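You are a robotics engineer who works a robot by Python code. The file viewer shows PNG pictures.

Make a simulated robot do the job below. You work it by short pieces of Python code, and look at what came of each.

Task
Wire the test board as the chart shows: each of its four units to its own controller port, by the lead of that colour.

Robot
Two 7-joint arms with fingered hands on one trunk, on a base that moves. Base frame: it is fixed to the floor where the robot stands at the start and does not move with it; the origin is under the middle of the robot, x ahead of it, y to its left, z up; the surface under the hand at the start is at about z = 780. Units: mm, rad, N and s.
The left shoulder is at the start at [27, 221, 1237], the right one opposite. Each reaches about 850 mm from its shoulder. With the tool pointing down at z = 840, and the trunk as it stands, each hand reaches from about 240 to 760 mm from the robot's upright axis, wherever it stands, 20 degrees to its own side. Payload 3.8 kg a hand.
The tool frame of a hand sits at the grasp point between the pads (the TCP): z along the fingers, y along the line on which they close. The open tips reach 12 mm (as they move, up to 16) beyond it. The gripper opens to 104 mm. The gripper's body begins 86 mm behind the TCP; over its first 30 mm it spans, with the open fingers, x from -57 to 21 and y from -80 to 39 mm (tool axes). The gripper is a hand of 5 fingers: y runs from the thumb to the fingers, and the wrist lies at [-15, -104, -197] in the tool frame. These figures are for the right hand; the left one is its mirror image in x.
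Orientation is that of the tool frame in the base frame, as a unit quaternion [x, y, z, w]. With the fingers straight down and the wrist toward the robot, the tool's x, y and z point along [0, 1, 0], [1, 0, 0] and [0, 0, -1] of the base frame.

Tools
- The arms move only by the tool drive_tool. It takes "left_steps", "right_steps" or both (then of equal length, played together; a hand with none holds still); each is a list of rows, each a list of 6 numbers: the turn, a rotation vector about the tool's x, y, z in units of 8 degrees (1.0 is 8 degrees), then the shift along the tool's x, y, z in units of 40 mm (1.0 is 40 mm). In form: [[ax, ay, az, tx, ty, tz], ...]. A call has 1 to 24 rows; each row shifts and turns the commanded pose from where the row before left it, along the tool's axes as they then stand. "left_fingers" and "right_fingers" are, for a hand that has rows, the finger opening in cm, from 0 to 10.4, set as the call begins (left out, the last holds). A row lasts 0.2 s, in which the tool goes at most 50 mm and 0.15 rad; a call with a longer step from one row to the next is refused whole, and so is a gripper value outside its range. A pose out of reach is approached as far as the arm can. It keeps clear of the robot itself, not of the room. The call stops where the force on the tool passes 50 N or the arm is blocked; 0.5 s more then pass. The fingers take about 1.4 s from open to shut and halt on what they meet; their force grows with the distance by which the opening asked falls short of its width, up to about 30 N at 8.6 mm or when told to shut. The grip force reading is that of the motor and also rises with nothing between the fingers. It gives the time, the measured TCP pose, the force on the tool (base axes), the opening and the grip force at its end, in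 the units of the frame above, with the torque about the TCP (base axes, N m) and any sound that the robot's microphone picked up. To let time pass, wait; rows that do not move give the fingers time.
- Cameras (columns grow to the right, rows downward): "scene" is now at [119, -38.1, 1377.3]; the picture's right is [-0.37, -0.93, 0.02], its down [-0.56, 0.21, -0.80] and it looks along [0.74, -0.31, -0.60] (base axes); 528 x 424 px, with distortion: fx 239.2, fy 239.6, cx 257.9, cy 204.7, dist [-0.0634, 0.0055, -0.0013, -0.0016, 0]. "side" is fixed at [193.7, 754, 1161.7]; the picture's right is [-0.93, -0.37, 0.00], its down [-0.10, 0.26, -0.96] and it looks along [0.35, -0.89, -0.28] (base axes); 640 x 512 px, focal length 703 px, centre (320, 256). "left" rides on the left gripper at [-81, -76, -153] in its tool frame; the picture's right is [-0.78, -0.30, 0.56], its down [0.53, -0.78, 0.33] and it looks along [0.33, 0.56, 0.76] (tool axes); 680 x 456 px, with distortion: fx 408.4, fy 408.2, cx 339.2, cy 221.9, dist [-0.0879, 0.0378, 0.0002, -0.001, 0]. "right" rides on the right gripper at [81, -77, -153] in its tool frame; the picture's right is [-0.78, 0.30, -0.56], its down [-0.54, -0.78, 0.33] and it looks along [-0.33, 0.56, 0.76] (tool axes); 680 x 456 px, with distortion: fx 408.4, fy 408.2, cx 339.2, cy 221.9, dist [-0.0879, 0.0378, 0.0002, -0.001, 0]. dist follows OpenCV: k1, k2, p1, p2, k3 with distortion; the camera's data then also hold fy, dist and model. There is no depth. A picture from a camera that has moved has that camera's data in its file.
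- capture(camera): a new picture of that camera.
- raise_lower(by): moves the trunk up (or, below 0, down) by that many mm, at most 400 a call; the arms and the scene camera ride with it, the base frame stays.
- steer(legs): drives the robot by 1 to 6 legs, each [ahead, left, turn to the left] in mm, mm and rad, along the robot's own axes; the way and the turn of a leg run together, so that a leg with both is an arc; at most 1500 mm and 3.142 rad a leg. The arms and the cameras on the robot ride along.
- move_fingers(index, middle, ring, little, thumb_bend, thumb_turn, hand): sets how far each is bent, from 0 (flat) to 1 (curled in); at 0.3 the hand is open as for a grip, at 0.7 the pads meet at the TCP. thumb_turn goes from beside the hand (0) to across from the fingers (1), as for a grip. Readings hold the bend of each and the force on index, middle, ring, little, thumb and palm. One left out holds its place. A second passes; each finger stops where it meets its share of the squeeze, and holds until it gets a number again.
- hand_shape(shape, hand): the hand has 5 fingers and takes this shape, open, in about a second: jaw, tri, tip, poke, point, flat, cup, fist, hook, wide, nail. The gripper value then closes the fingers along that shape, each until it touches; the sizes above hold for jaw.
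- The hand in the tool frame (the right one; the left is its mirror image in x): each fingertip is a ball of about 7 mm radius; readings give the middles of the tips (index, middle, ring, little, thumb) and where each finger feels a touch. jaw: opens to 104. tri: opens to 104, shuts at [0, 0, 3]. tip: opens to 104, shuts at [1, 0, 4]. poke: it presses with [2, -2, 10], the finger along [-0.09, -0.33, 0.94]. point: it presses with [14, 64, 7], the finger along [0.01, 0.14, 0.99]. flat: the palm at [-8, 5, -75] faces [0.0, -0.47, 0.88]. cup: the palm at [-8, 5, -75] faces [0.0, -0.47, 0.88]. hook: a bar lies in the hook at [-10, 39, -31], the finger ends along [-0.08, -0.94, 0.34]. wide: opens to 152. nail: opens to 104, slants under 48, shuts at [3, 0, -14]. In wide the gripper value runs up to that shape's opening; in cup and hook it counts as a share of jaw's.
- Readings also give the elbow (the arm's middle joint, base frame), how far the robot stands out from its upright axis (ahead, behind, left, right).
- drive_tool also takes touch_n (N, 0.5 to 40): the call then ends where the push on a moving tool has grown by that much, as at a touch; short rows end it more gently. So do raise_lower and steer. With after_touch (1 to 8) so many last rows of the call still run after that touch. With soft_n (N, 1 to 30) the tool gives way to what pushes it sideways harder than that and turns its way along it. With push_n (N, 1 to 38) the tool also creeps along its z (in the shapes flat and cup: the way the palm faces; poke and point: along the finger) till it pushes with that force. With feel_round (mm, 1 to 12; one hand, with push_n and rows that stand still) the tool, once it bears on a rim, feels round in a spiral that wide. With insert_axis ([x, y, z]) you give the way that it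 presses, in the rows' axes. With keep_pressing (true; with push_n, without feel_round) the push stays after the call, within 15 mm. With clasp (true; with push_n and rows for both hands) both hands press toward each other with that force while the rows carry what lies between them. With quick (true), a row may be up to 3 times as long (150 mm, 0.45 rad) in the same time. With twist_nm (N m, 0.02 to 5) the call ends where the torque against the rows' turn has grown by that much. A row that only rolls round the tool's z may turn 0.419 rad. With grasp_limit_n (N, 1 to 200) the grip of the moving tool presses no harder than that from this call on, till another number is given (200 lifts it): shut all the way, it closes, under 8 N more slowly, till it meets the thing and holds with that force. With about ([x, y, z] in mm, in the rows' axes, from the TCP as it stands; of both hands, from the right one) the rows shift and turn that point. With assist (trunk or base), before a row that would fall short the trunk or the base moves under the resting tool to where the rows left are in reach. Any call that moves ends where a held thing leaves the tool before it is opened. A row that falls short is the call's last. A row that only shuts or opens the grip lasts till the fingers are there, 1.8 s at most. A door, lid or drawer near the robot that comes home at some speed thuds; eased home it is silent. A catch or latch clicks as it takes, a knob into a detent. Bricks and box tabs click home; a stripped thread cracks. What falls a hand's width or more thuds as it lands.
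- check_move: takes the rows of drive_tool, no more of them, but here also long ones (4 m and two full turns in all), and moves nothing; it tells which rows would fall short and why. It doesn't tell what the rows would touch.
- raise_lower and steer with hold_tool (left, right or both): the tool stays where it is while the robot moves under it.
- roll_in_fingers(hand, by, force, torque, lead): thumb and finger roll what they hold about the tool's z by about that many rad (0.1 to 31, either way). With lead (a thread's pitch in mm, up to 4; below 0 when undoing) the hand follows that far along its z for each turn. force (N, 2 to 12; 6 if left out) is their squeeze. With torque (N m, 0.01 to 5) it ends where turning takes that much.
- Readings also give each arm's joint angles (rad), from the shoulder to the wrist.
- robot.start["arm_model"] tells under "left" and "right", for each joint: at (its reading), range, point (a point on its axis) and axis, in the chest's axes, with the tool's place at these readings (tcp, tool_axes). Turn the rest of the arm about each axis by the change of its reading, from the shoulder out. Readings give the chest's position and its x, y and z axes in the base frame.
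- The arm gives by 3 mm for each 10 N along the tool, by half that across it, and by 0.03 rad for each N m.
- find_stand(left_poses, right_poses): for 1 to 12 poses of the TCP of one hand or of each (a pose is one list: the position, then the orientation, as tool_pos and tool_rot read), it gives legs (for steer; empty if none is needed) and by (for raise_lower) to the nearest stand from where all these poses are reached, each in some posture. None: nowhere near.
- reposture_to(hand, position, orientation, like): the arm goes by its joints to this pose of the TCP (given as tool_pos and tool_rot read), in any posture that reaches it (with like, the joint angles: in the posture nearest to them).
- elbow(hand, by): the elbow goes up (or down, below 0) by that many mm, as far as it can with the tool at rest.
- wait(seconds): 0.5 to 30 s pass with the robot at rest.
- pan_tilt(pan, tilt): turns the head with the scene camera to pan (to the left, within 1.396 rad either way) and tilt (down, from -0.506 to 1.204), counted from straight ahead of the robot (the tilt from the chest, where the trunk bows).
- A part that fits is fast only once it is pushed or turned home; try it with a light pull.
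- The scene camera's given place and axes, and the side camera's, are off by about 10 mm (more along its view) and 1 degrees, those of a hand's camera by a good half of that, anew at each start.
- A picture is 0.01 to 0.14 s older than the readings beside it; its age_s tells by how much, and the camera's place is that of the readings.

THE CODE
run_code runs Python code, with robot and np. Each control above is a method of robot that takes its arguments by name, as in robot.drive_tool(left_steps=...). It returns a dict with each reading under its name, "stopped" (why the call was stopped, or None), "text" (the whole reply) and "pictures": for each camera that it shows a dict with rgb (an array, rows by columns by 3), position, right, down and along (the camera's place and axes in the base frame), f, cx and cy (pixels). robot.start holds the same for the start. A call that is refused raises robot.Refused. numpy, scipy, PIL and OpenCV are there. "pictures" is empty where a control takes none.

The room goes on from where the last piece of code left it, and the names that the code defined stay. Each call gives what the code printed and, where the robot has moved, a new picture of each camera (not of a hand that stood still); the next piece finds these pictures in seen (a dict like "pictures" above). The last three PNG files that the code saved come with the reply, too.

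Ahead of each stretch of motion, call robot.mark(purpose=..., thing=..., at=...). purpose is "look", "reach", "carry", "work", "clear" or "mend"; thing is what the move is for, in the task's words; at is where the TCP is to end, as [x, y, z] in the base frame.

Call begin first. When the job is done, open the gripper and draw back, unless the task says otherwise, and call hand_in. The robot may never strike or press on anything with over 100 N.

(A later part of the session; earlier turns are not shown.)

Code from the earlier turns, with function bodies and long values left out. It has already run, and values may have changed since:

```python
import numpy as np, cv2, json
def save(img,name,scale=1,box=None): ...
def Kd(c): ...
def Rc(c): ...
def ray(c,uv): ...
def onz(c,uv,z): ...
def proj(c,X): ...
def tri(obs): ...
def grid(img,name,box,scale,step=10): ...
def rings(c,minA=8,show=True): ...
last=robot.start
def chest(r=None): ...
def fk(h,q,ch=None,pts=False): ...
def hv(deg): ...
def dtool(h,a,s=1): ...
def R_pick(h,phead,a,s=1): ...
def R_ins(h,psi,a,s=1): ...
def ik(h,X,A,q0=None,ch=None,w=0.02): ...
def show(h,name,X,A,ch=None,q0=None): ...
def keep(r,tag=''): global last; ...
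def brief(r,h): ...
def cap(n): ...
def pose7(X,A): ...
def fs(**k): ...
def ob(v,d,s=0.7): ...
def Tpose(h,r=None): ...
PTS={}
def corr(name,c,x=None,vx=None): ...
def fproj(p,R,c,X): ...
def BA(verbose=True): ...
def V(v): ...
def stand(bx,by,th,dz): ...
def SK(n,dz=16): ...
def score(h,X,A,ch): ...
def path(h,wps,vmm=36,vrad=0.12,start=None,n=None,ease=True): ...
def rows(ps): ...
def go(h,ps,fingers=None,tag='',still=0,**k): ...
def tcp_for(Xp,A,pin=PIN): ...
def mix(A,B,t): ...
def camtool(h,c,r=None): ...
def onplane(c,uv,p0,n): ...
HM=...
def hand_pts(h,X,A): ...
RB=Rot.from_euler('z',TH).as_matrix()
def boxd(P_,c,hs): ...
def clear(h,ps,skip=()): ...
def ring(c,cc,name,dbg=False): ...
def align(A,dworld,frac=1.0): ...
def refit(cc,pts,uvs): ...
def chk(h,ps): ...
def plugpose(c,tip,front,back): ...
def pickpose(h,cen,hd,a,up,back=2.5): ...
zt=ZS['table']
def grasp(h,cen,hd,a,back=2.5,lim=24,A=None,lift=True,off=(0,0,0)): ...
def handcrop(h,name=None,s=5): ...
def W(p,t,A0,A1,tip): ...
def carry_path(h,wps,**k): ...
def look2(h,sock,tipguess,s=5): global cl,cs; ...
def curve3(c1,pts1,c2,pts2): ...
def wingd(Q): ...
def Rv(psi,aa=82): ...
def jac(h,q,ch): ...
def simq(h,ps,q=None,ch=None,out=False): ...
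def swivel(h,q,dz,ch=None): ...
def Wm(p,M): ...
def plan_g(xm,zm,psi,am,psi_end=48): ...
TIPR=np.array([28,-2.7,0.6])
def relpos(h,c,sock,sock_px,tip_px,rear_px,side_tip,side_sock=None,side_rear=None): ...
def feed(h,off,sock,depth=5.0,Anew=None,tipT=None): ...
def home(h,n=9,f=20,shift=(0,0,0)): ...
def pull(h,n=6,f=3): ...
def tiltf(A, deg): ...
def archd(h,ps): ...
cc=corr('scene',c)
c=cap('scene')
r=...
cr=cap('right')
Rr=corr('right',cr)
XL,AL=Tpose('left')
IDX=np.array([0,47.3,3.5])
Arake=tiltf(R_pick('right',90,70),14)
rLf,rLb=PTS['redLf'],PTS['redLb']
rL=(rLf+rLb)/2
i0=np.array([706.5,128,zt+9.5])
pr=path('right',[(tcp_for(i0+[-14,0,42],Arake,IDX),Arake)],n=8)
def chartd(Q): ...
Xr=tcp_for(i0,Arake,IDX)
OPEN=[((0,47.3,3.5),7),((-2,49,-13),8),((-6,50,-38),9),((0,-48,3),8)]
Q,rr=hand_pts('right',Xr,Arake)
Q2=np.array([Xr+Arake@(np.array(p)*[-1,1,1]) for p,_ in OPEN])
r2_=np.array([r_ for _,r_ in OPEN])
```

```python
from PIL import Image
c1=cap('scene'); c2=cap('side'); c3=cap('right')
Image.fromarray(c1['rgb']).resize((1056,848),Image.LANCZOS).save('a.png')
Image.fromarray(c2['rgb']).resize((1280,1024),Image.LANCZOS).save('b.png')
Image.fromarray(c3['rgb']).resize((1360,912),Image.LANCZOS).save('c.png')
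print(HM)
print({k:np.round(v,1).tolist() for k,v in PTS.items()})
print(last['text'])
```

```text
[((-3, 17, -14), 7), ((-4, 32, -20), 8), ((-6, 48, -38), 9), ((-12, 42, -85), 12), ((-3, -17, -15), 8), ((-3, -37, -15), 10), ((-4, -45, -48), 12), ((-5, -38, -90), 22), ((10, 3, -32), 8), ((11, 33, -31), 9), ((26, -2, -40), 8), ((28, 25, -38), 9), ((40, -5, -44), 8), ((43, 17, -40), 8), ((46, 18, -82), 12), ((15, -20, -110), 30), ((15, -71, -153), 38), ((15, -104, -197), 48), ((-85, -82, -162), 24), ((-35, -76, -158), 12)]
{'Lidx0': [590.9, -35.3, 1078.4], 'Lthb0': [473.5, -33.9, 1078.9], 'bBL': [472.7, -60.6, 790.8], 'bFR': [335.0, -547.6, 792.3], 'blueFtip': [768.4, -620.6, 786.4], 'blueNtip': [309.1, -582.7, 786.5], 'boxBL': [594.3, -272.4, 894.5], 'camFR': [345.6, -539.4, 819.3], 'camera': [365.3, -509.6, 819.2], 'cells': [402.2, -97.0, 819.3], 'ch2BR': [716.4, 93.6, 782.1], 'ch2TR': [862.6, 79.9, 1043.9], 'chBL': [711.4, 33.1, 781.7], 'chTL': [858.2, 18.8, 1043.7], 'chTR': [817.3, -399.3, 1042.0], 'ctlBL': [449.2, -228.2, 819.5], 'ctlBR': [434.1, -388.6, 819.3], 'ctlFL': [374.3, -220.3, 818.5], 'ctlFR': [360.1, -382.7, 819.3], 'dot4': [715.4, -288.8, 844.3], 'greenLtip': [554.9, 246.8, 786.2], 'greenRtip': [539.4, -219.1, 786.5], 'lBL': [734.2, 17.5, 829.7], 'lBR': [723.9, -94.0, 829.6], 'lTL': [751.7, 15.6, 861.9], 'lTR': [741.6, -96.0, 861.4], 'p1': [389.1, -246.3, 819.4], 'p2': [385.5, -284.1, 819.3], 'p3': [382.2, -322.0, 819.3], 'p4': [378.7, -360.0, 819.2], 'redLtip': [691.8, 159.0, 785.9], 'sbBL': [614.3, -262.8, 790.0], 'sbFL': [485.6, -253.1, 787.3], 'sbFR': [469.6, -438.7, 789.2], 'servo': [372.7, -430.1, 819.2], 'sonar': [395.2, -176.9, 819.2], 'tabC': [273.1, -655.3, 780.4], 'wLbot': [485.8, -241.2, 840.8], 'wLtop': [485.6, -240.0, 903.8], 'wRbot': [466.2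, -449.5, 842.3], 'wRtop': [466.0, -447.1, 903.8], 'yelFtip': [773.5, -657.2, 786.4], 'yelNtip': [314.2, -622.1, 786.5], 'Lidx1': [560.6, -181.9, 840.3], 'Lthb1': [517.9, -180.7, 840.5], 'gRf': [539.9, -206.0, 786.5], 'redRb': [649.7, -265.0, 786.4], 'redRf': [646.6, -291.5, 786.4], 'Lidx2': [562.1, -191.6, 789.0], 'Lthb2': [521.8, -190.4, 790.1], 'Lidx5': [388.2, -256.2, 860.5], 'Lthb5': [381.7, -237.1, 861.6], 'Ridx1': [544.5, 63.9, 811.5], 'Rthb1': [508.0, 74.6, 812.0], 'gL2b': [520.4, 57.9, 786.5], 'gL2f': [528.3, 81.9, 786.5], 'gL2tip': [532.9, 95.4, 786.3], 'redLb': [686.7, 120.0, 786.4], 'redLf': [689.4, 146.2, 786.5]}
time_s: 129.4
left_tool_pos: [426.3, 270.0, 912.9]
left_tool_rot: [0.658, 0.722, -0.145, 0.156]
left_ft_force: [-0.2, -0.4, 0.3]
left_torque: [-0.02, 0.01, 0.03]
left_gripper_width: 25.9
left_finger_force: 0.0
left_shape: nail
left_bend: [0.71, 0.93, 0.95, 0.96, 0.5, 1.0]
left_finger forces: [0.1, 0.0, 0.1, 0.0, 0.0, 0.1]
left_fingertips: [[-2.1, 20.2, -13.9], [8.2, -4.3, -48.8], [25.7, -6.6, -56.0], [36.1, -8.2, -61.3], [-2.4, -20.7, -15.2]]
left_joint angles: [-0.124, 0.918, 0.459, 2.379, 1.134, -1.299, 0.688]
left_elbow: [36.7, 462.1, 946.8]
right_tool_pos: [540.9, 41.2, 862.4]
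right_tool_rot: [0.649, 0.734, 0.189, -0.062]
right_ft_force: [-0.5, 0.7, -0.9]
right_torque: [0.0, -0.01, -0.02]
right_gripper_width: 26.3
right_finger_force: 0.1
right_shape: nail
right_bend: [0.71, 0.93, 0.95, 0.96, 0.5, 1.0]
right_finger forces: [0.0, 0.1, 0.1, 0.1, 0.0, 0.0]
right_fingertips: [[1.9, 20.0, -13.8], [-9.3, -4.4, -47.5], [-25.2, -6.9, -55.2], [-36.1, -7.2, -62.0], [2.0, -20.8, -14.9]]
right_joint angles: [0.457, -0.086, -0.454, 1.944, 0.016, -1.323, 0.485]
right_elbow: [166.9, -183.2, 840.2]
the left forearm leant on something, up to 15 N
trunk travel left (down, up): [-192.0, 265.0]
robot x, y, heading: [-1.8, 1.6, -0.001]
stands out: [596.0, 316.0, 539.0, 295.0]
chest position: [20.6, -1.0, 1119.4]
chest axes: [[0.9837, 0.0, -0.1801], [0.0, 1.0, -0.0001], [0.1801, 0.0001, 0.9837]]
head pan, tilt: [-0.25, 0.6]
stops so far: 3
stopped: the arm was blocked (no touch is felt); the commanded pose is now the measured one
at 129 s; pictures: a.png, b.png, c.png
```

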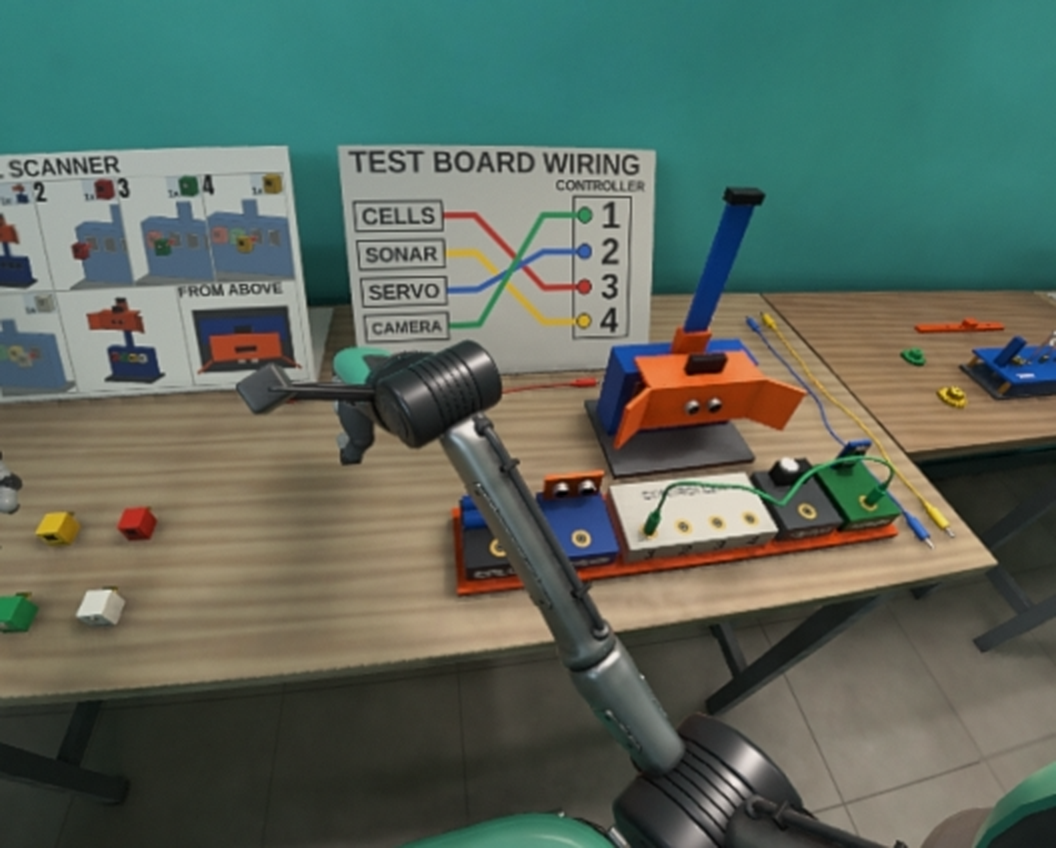

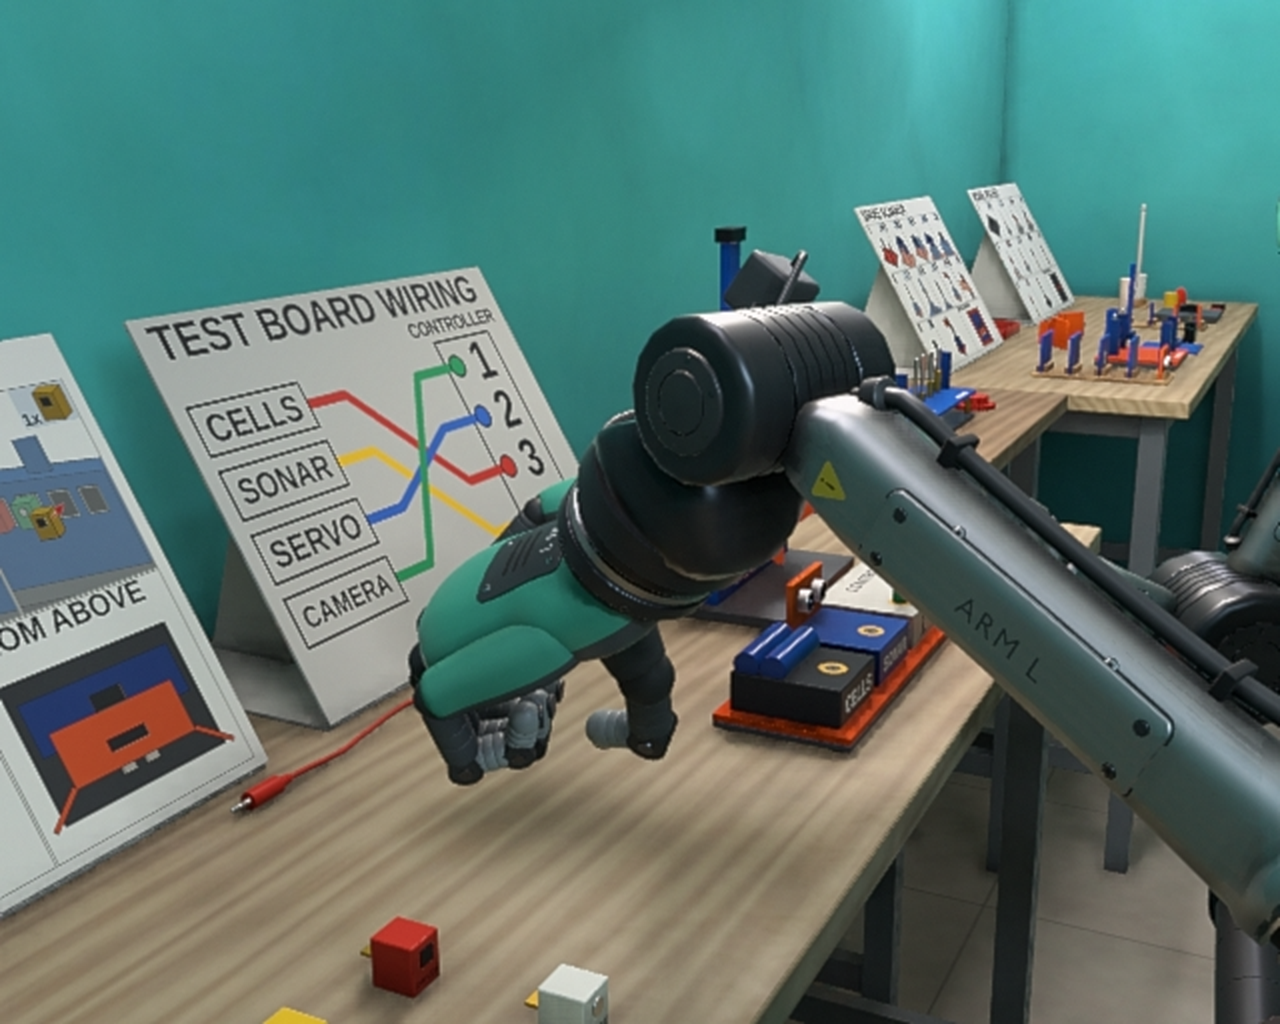

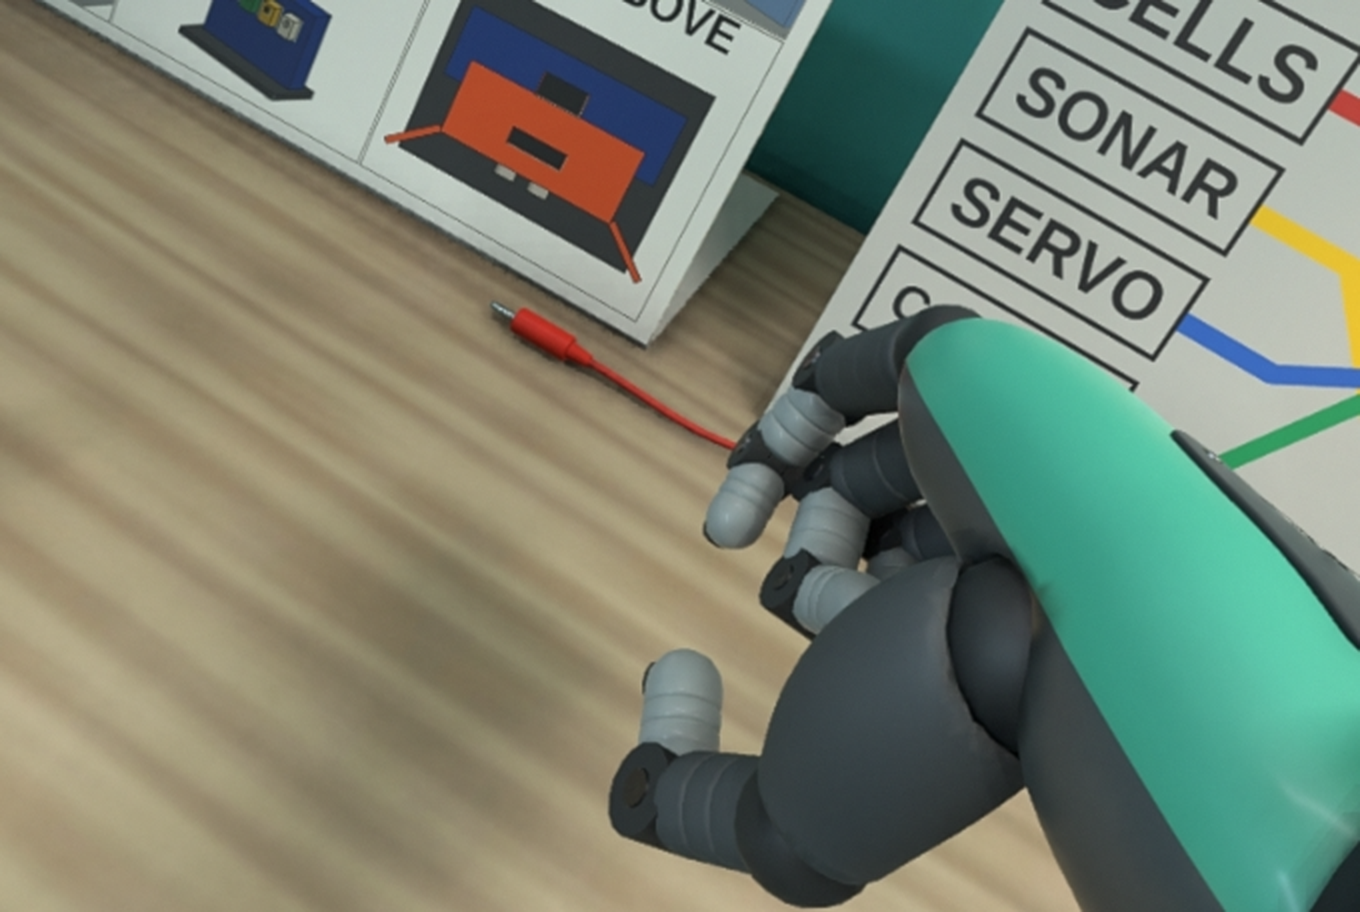

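```python
h='right'
c=corr('right',c3)
grid(c3['rgb'],'a.png',(230,135,350,225),9)
Arake=R_pick('right',88,70)
i0=np.array([707.5,128,790.]); IDXv=np.array(IDX,float)
Xr=i0-Arake@IDXv
print('TCP',Xr,'thumb',Xr+Arake@np.array([0,-48,2.]))
Xh=Xr+[-4,0,26]
ps=path('right',[(Xh,Arake)]); print(len(ps)); chk('right',ps); simq('right',ps,out=True)
ps2=path('right',[(Xh,Arake),(Xr,Arake),(Xr+[-40,3,0],Arake)]); chk('right',ps2); tr=simq('right',ps2,out=True)
XL,AL=Tpose('left')
pl=path('left',[(np.array([470,255,1020.]),AL)],n=len(ps)-1); chk('left',pl); t=simq('left',pl,out=True); print([x[1].round(0).tolist() for x in t])
for psi in (-20,0,15,30,45,60):
    A=R_ins('right',psi,65); X=tcp_for(PTS['cells']+[0,0,-14],A,TIPR)
    Q,r=hand_pts('right',X,A)
    print(psi,'wrist',(X+A@np.array([-15,-104,-197.])).round(0),'arch',archd('right',[(X,A)])); clear('right',[(X,A)])
```

```text
TCP [660.2 128.5 793.3] thumb [612.2 130.8 791.4]
7
6 rows: every row is in reach
end q [0.95, -0.36, -0.37, 1.01, -0.07, -1.13, 0.68] elbow [ 267. -109.  939.] max err 0 max j2 -0.12 min margin 0.04
8 rows: every row is in reach
end q [0.79, -0.34, -0.43, 1.18, -0.12, -1.15, 0.7] elbow [ 237. -112.  906.] max err 0 max j2 -0.12 min margin 0.04
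6 rows: every row is in reach
end q [0.48, 1.28, 0.08, 2.21, 1.39, -1.31, 0.89] elbow [ 112.  501. 1043.] max err 0 max j2 1.28 min margin 0.15
[[46.0, 466.0, 952.0], [64.0, 475.0, 967.0], [80.0, 484.0, 985.0], [95.0, 492.0, 1008.0], [107.0, 499.0, 1033.0], [112.0, 501.0, 1043.0]]
-20 wrist [362.  89. 928.] arch [144]
{'table': (17, 0, 18), 'board': (7, 0, 4), 'batt': (-8, 0, 0)}
0 wrist [301.  64. 928.] arch [146]
{'table': (19, 0, 18), 'board': (7, 0, 4), 'batt': (-8, 0, 0)}
15 wrist [263.  32. 928.] arch [137]
{'board': (7, 0, 4), 'batt': (-7, 0, 1)}
30 wrist [234.  -8. 928.] arch [129]
{'board': (7, 0, 4), 'batt': (-7, 0, 1)}
45 wrist [217. -55. 928.] arch [120]
{'board': (6, 0, 5), 'batt': (-4, 0, 1)}
60 wrist [ 212. -104.  928.] arch [114]
{'board': (5, 0, 5), 'batt': (5, 0, 1)}
at 129 s; pictures: scene, side, a.png
```

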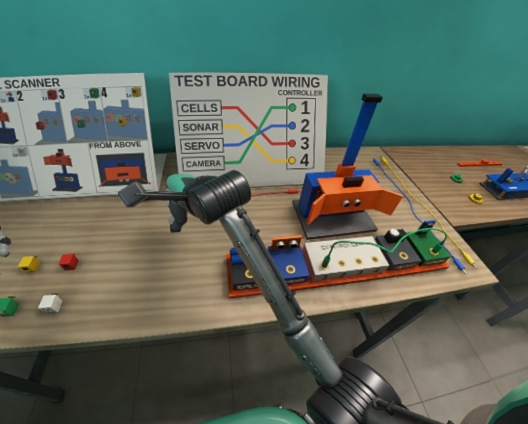

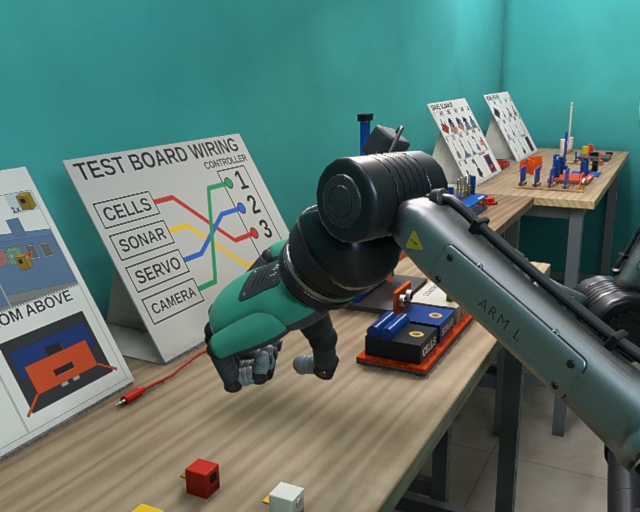

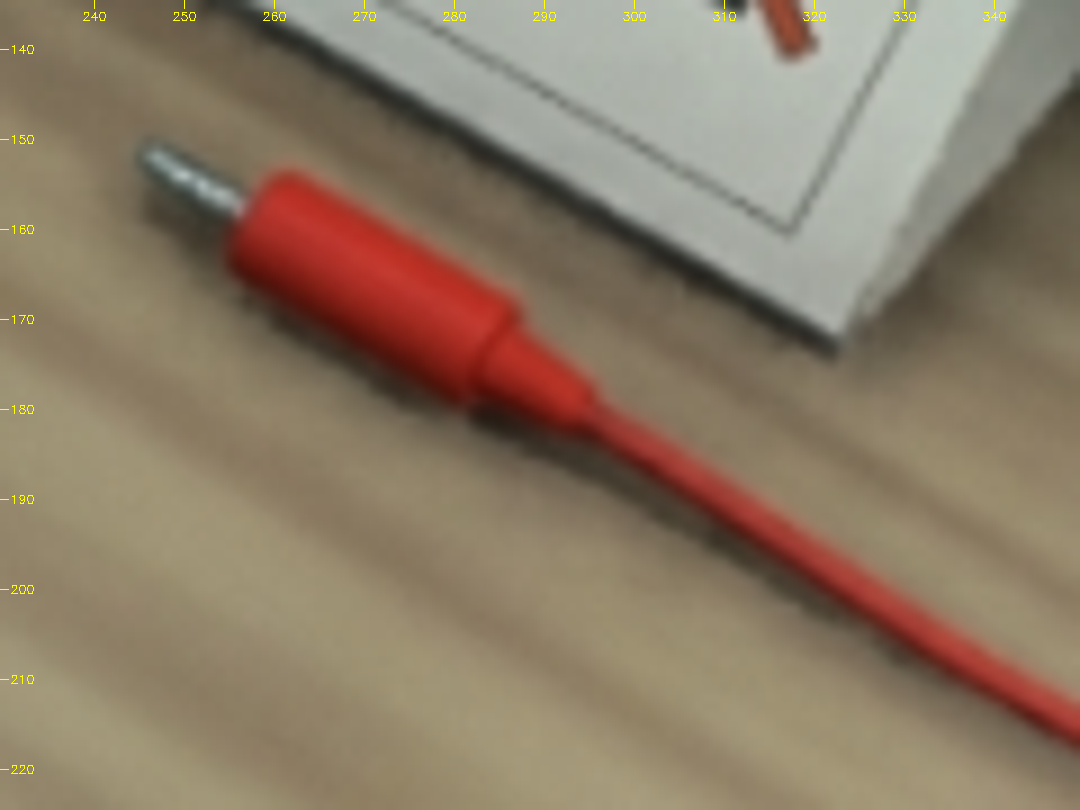

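```python
Image.fromarray(cc['rgb']).resize((1056,848),Image.LANCZOS).save('a.png'); print({k:v for k,v in cc.items() if k!='rgb'})
```

```text
{'position': array([ 101.8,   99. , 1228.7]), 'right': array([ 1. , -0.2, -0.2]), 'down': array([-0.2, -0.7, -0.7]), 'along': array([ 0. ,  0.7, -0.7]), 'f': 239.2, 'cx': 257.9, 'cy': 204.7, 'fy': 239.6, 'dist': array([-0.1,  0. , -0. , -0. ,  0. ]), 'model': 'radial', 'age_s': 0.12}
at 129 s; pictures: a.png
```

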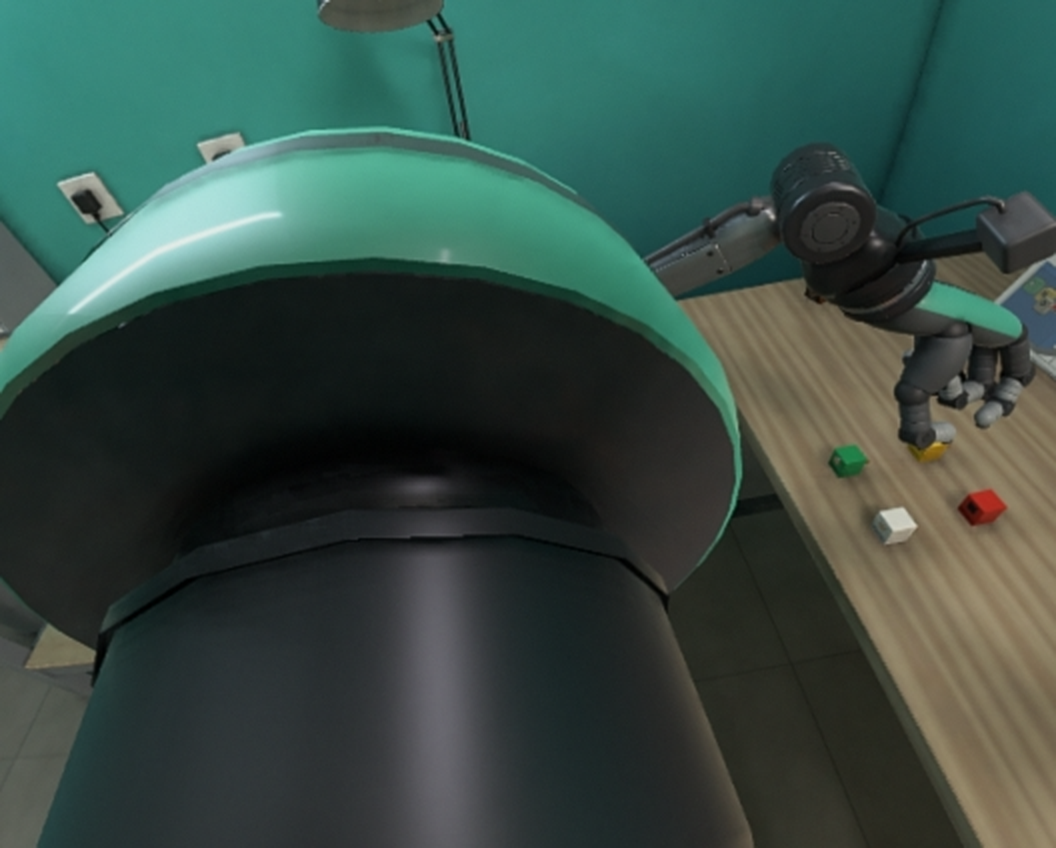

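```python
ps=path('right',[(Xh+[-45,-22,25],mix(Tpose('right')[1],Arake,0.7)),(Xh,Arake)])
pl=path('left',[(np.array([445,280,985.]),AL),(np.array([470,300,1025.]),AL)],n=len(ps)-1)
t=simq('left',pl,out=True); print([x[1].round(0).tolist() for x in t])
simq('right',ps,out=True)
r=robot.check_move(left_steps=rows(pl),right_steps=rows(ps)); print(r['text'].split('\n')[:2])
if 'every row is in reach' in r['text']:
    robot.mark(purpose='reach',thing='red lead',at=Xh.round(0).tolist())
    r=keep(robot.drive_tool(left_steps=rows(pl),right_steps=rows(ps),right_fingers=8.0),'to rake')
    print(r['text'])
    X,A=Tpose('right'); print('tips',[X+A@np.array(r['right_fingertips'][i]) for i in (0,4)])
    cr=cap('right'); cs=cap('side')
    grid(cr['rgb'],'a.png',(230,150,470,390),4.5,20)
    grid(cs['rgb'],'b.png',(90,320,230,440),8,10)
```

```text
end q [0.29, 1.26, 0.32, 2.14, 1.45, -1.35, 0.74] elbow [  97.  501. 1034.] max err 0 max j2 1.26 min margin 0.14
[[43.0, 465.0, 951.0], [58.0, 474.0, 964.0], [72.0, 482.0, 981.0], [84.0, 491.0, 1001.0], [93.0, 498.0, 1023.0], [97.0, 501.0, 1034.0]]
end q [0.95, -0.36, -0.37, 1.01, -0.07, -1.13, 0.68] elbow [ 267. -109.  939.] max err 0 max j2 -0.13 min margin 0.04
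['every row is in reach', 'left fingertips at the last pose, as now bent (base frame): [[490.0, 306.0, 1039.0], [464.0, 328.0, 1066.0], [460.0, 345.0, 1066.0], [457.0, 357.0, 1067.0], [449.0, 302.0, 1041.0]]']
time_s: 131.0
left_tool_pos: [471.6, 299.3, 1025.9]
left_tool_rot: [0.658, 0.722, -0.145, 0.156]
left_ft_force: [0.0, -0.2, 0.0]
left_torque: [-0.01, 0.02, 0.0]
left_gripper_width: 25.9
left_finger_force: 0.0
left_shape: nail
left_bend: [0.71, 0.93, 0.95, 0.96, 0.5, 1.0]
left_finger forces: [0.1, 0.0, 0.0, 0.0, 0.1, 0.1]
left_fingertips: [[-2.1, 20.2, -13.9], [8.2, -4.3, -48.8], [25.7, -6.6, -56.0], [36.1, -8.2, -61.3], [-2.4, -20.7, -15.2]]
left_joint angles: [0.295, 1.269, 0.328, 2.142, 1.463, -1.351, 0.752]
left_elbow: [99.4, 503.2, 1033.3]
right_tool_pos: [657.2, 126.2, 818.4]
right_tool_rot: [0.709, 0.684, 0.123, -0.121]
right_ft_force: [0.2, 0.0, -0.3]
right_torque: [-0.02, 0.0, 0.01]
right_gripper_width: 78.0
right_finger_force: 0.1
right_shape: nail
right_bend: [0.39, 0.93, 0.95, 0.96, 0.4, 0.99]
right_finger forces: [0.0, 0.1, 0.0, 0.0, 0.0, 0.0]
right_fingertips: [[-0.5, 46.7, 4.4], [-9.3, -4.4, -47.5], [-25.2, -6.9, -55.2], [-36.1, -7.2, -62.0], [0.7, -47.8, 2.6]]
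right_joint angles: [1.119, -0.113, -0.82, 1.033, 0.311, -1.119, 0.962]
right_elbow: [308.8, -168.6, 955.1]
left joints allow a turn about the tool's z of: [2.269, -2.793]
right joints allow a turn about the tool's z of: [0.698, -1.222]
trunk travel left (down, up): [-192.0, 265.0]
robot x, y, heading: [-1.7, 1.6, -0.001]
stands out: [716.0, 316.0, 576.0, 295.0]
chest position: [23.6, -0.0, 1117.4]
chest axes: [[0.9829, -0.0001, -0.1843], [0.0001, 1.0, -0.0001], [0.1843, 0.0001, 0.9829]]
head pan, tilt: [-0.25, 0.6]
stops so far: 3
tips [array([703.9, 125.6, 813.9]), array([609.5, 129.4, 816.4])]
at 131 s; pictures: scene, right, left, side, a.png, b.png
```

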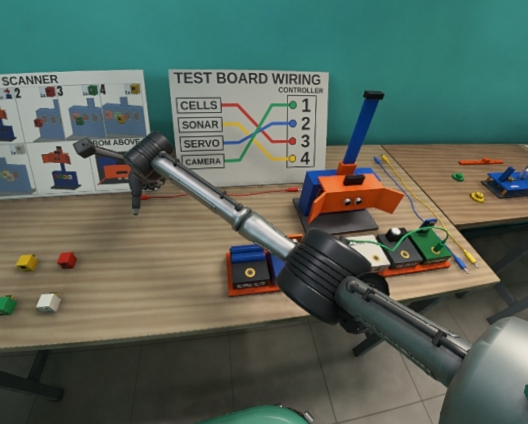

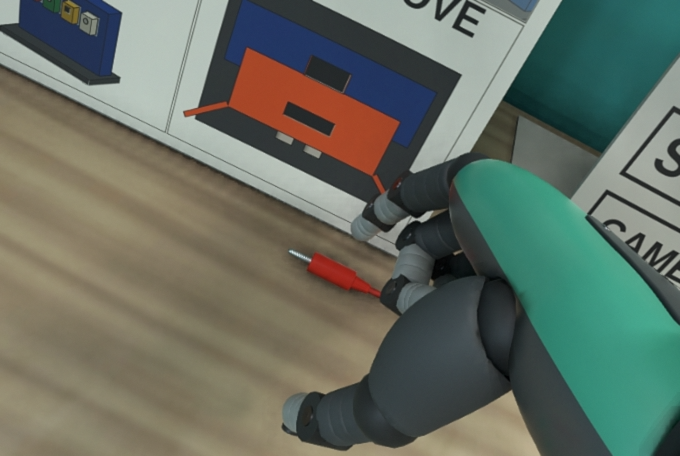

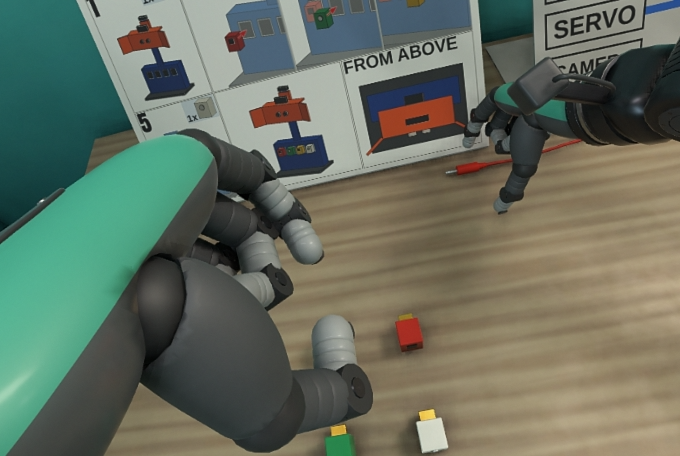

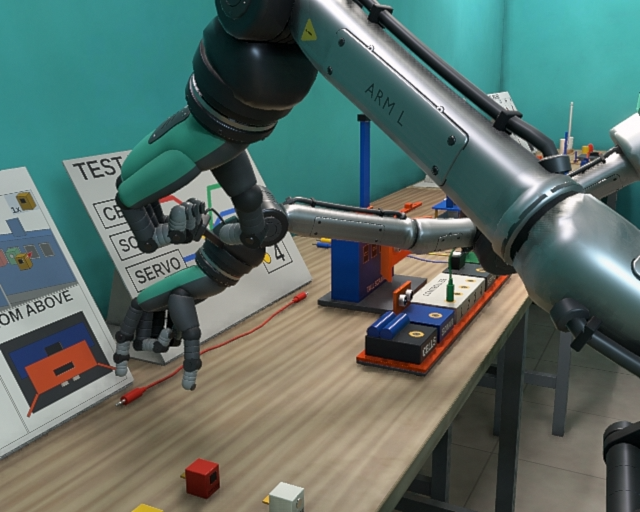

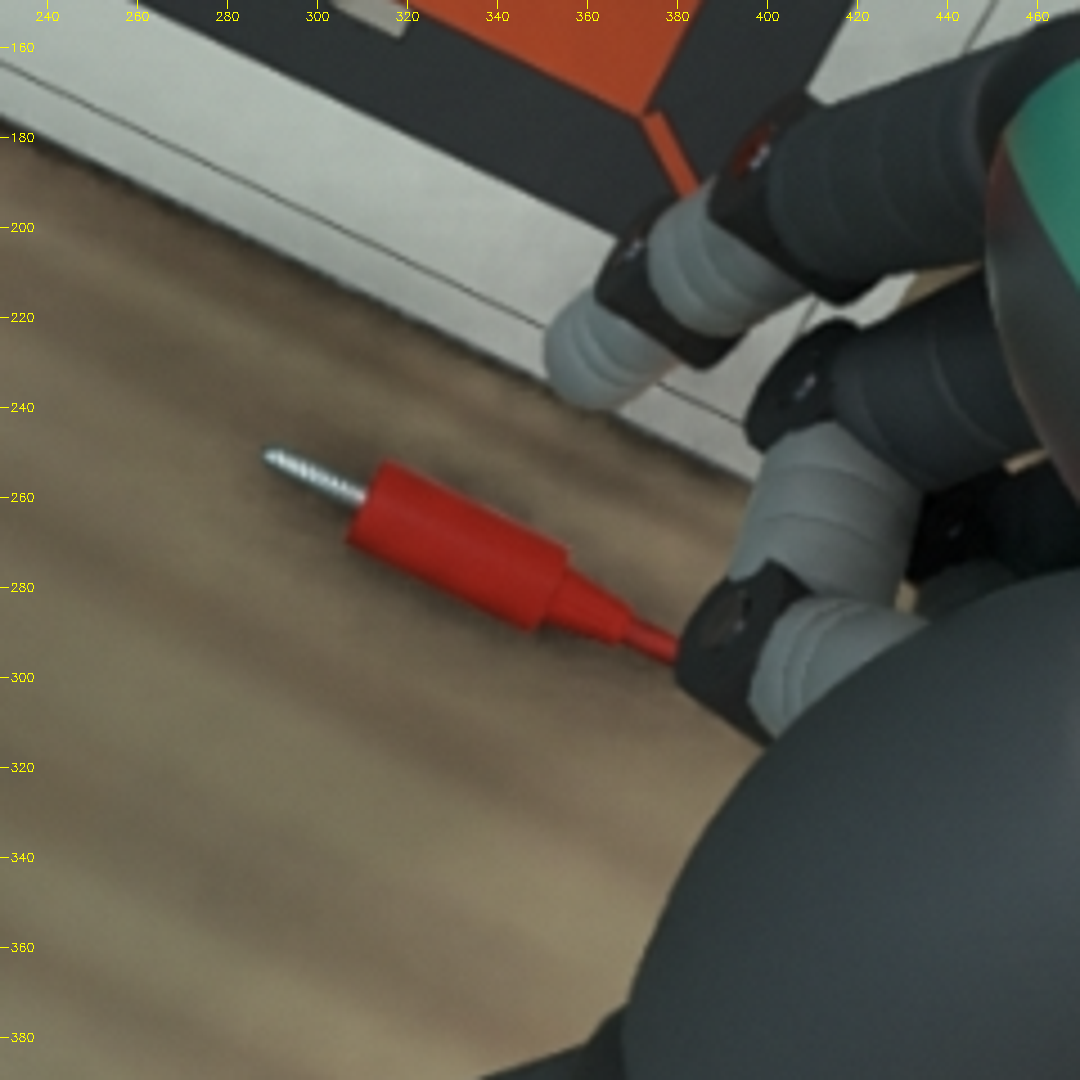

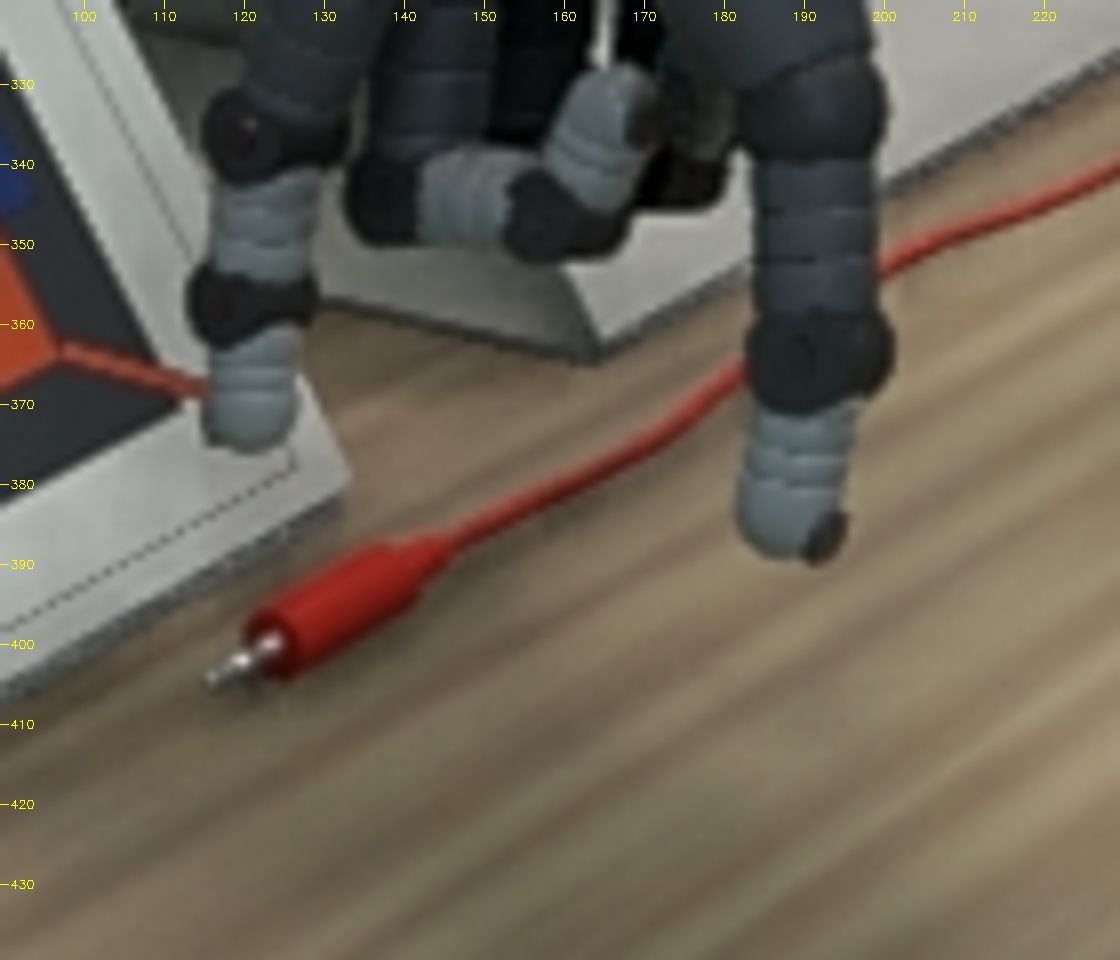

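```python
c=corr('right',cr)
cen,hd=plugpose(c,(288,250),(310,261),(351,280))
for p in ((230,177),(350,234),(395,256)): print('chart foot',onz(c,p,zt+1.5))
X,A=Tpose('right'); it=X+A@np.array(last['right_fingertips'][0]); print('idx',it,'proj',proj(c,it))
print(tri([(c,(362,228)),(V('sd0'),(120.5,370.5))]))
print(tri([(c,(288,250)),(V('sd0'),(115.5,404.5))]))
```

```text
tip [690.6 159.  786.5] front [689.2 145.5 786.5] back [687.4 120.4 786.5] centre [688.3 132.5 786.5] heading 85.2
chart foot [724.4 207.6 782. ]
chart foot [718.1 128.1 782. ]
chart foot [715.3  97.7 782. ]
idx [703.9 125.6 813.9] proj [[365.2 229.6]]
(array([705.6, 127.4, 812.7]), [0.6, 0.6])
(array([691.4, 159.2, 785.9]), [0.4, 0.4])
at 131 s; pictures: none, as the robot has not moved
```

```python
X,A=Tpose('right')
d0=np.array([706.5,128.5,790.2])-it
ps=[(X,A),(X+d0*[0.8,0.8,0.45],A),(X+d0*[1,1,0.85],A),(X+d0+[-2,0,0],A),(X+d0+[-11,0,0],A),(X+d0+[-21,0,0],A),(X+d0+[-31,0,0],A),(X+d0+[-38,0,0],A)]
if chk('right',ps):
    robot.mark(purpose='work',thing='red lead',at=ps[-1][0].round(0).tolist())
    r=go('right',ps,None,'rake')
    print(r['right_finger forces'])
    cr=cap('right'); grid(cr['rgb'],'a.png',(270,170,430,330),6,10)
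```

```text
7 rows: every row is in reach
rake t 133.4 stopped: None | pos [621.9 130.5 795.3] err [0.1 1.4 0.6] rot err deg 0.00 F [0.5, 1.0, 0.2] w 78.0 grip 0.0
["right joints allow a turn about the tool's z of: [0.873, -1.571]", 'stops so far: 3']
[0.0, 0.1, 0.0, 0.1, 0.1, 0.1]
at 134 s; pictures: scene, right, side, a.png
```

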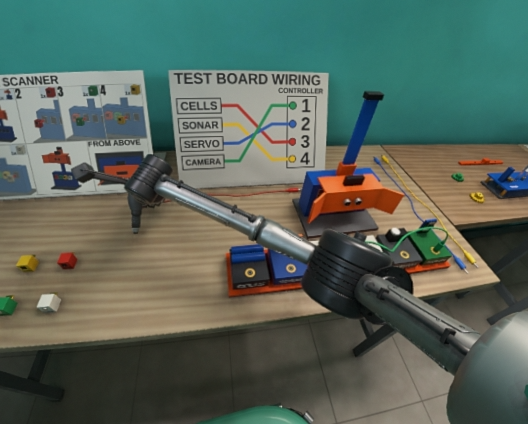

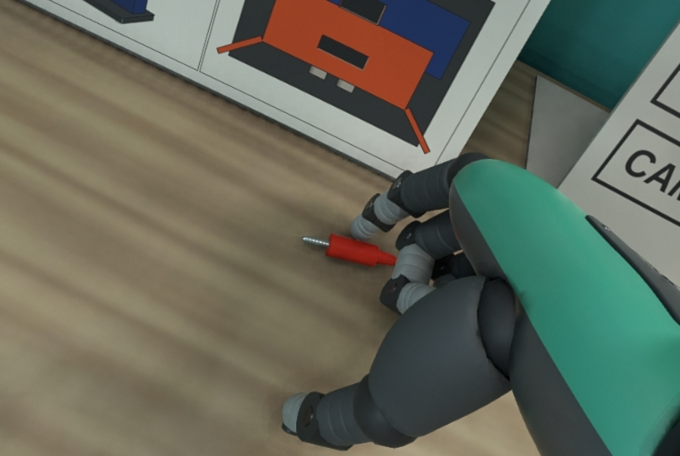

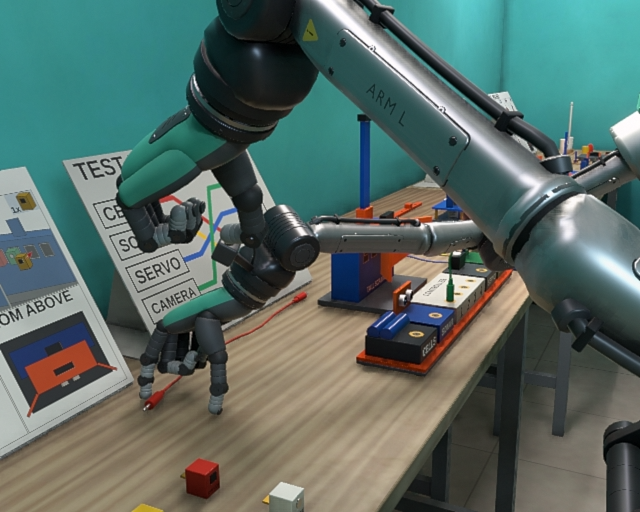

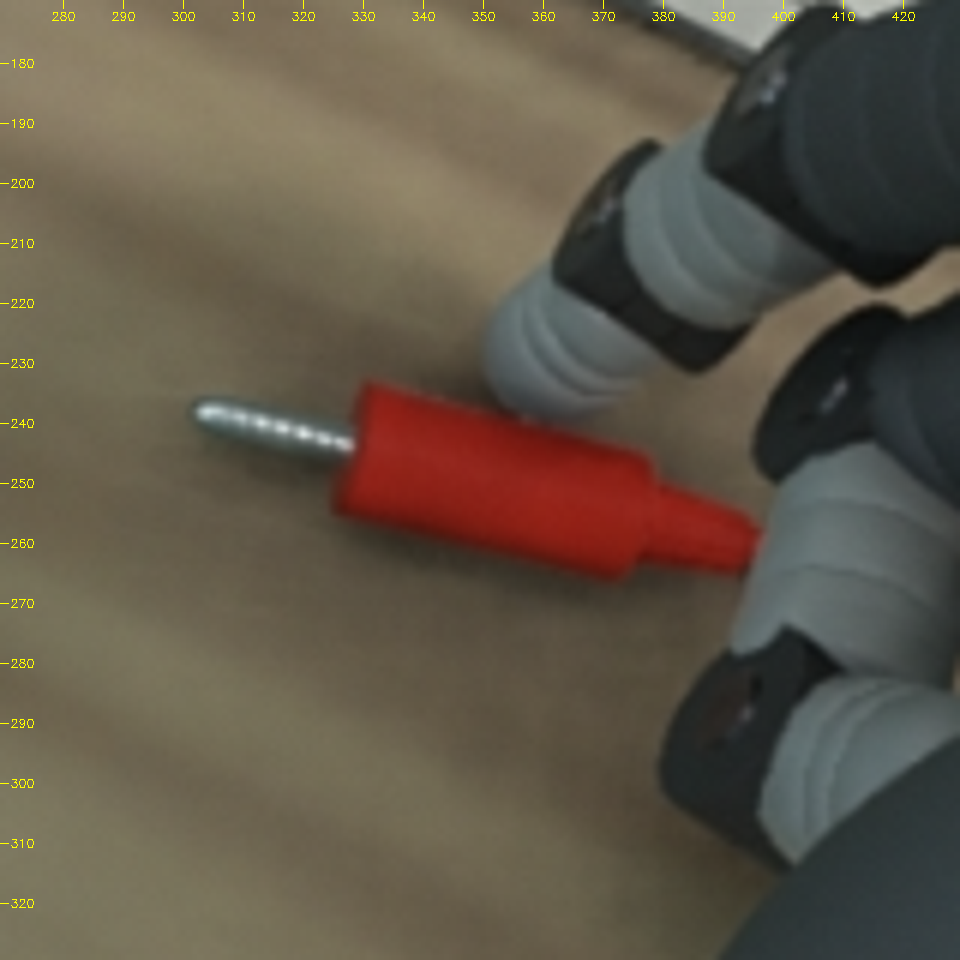

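```python
c=corr('right',cr)
cen,hd=plugpose(c,(301.5,238),(328,244),(375.5,255.5))
for a_ in (60,63,66):
    Xg,Ag=pickpose('right',cen,hd,a_,2.0)
    Q,rr=hand_pts('right',Xg,Ag); print(a_,Xg,'chart clr',(chartd(Q)-rr).min().round(0),'low',(Q[:,2]-rr-zt).round(0)[:12])
    Xp,Ap=pickpose('right',cen,hd,a_,14)
    ps=path('right',[(Xp,Ap),(Xg,Ag)]); chk('right',ps); simq('right',ps,out=True)
```

```text
tip [653.1 158.4 786.5] front [655.5 144.7 786.5] back [659.6 119.1 786.5] centre [657.6 131.7 786.5] heading 99.4
60 [658.1 134.8 776.3] chart clr 17.0 low [ 2.  7. 23. 63.  2.  0. 27. 54. 10.  8.  9.  6.]
4 rows: every row is in reach
end q [1.15, -0.02, -0.96, 0.9, 0.77, -0.78, 0.71] elbow [ 312. -192.  956.] max err 0 max j2 0.01 min margin 0.39
63 [658.2 134.1 776. ] chart clr 17.0 low [ 2.  7. 23. 65.  2.  0. 28. 56. 11.  9. 11.  8.]
4 rows: every row is in reach
end q [1.16, -0.03, -0.98, 0.89, 0.73, -0.81, 0.73] elbow [ 313. -188.  960.] max err 0 max j2 0.01 min margin 0.37
66 [658.3 133.4 775.8] chart clr 18.0 low [ 2.  7. 23. 66.  2.  0. 29. 57. 12. 10. 13. 10.]
4 rows: every row is in reach
end q [1.18, -0.04, -1.0, 0.89, 0.69, -0.84, 0.75] elbow [ 315. -184.  964.] max err 0 max j2 0.00 min margin 0.36
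at 134 s; pictures: scene, side
```

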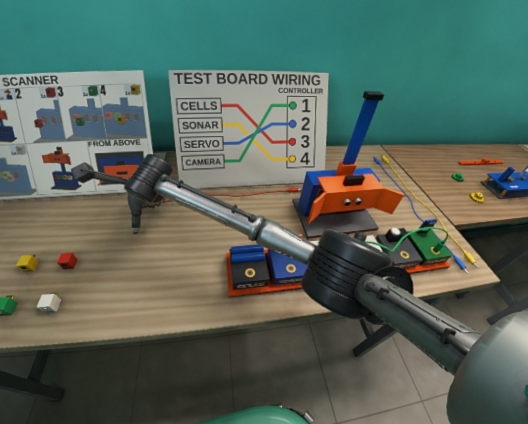

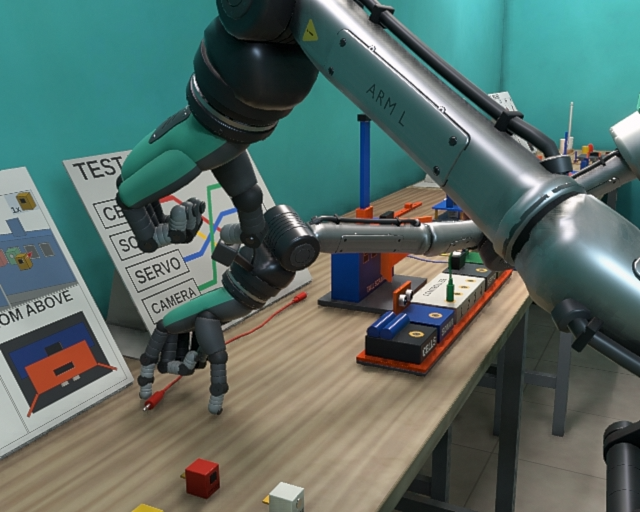

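```python
Xp,Ap=pickpose('right',cen,hd,62,24)
X,A=Tpose('right')
ps=[(X,A)]+[(X+(Xp-X)*t+[0,0,dz],mix(A,Ap,t)) for t,dz in ((0.33,2),(0.63,2),(0.87,1),(1,0))]
if chk('right',ps):
    robot.mark(purpose='reach',thing='red lead',at=Xg.round(0).tolist())
    r=go('right',ps,2.4,'pre')
    cr=handcrop('right','a.png',6)
```

```text
4 rows: every row is in reach
pre t 135.5 stopped: None | pos [658.2 135.2 798.3] err [0.1 0.8 0.2] rot err deg 0.40 F [0.4, -0.1, 0.7] w 23.0 grip 0.0
["right joints allow a turn about the tool's z of: [0.873, -0.698]", 'stops so far: 3']
at 136 s; pictures: scene, right, side, a.png
```

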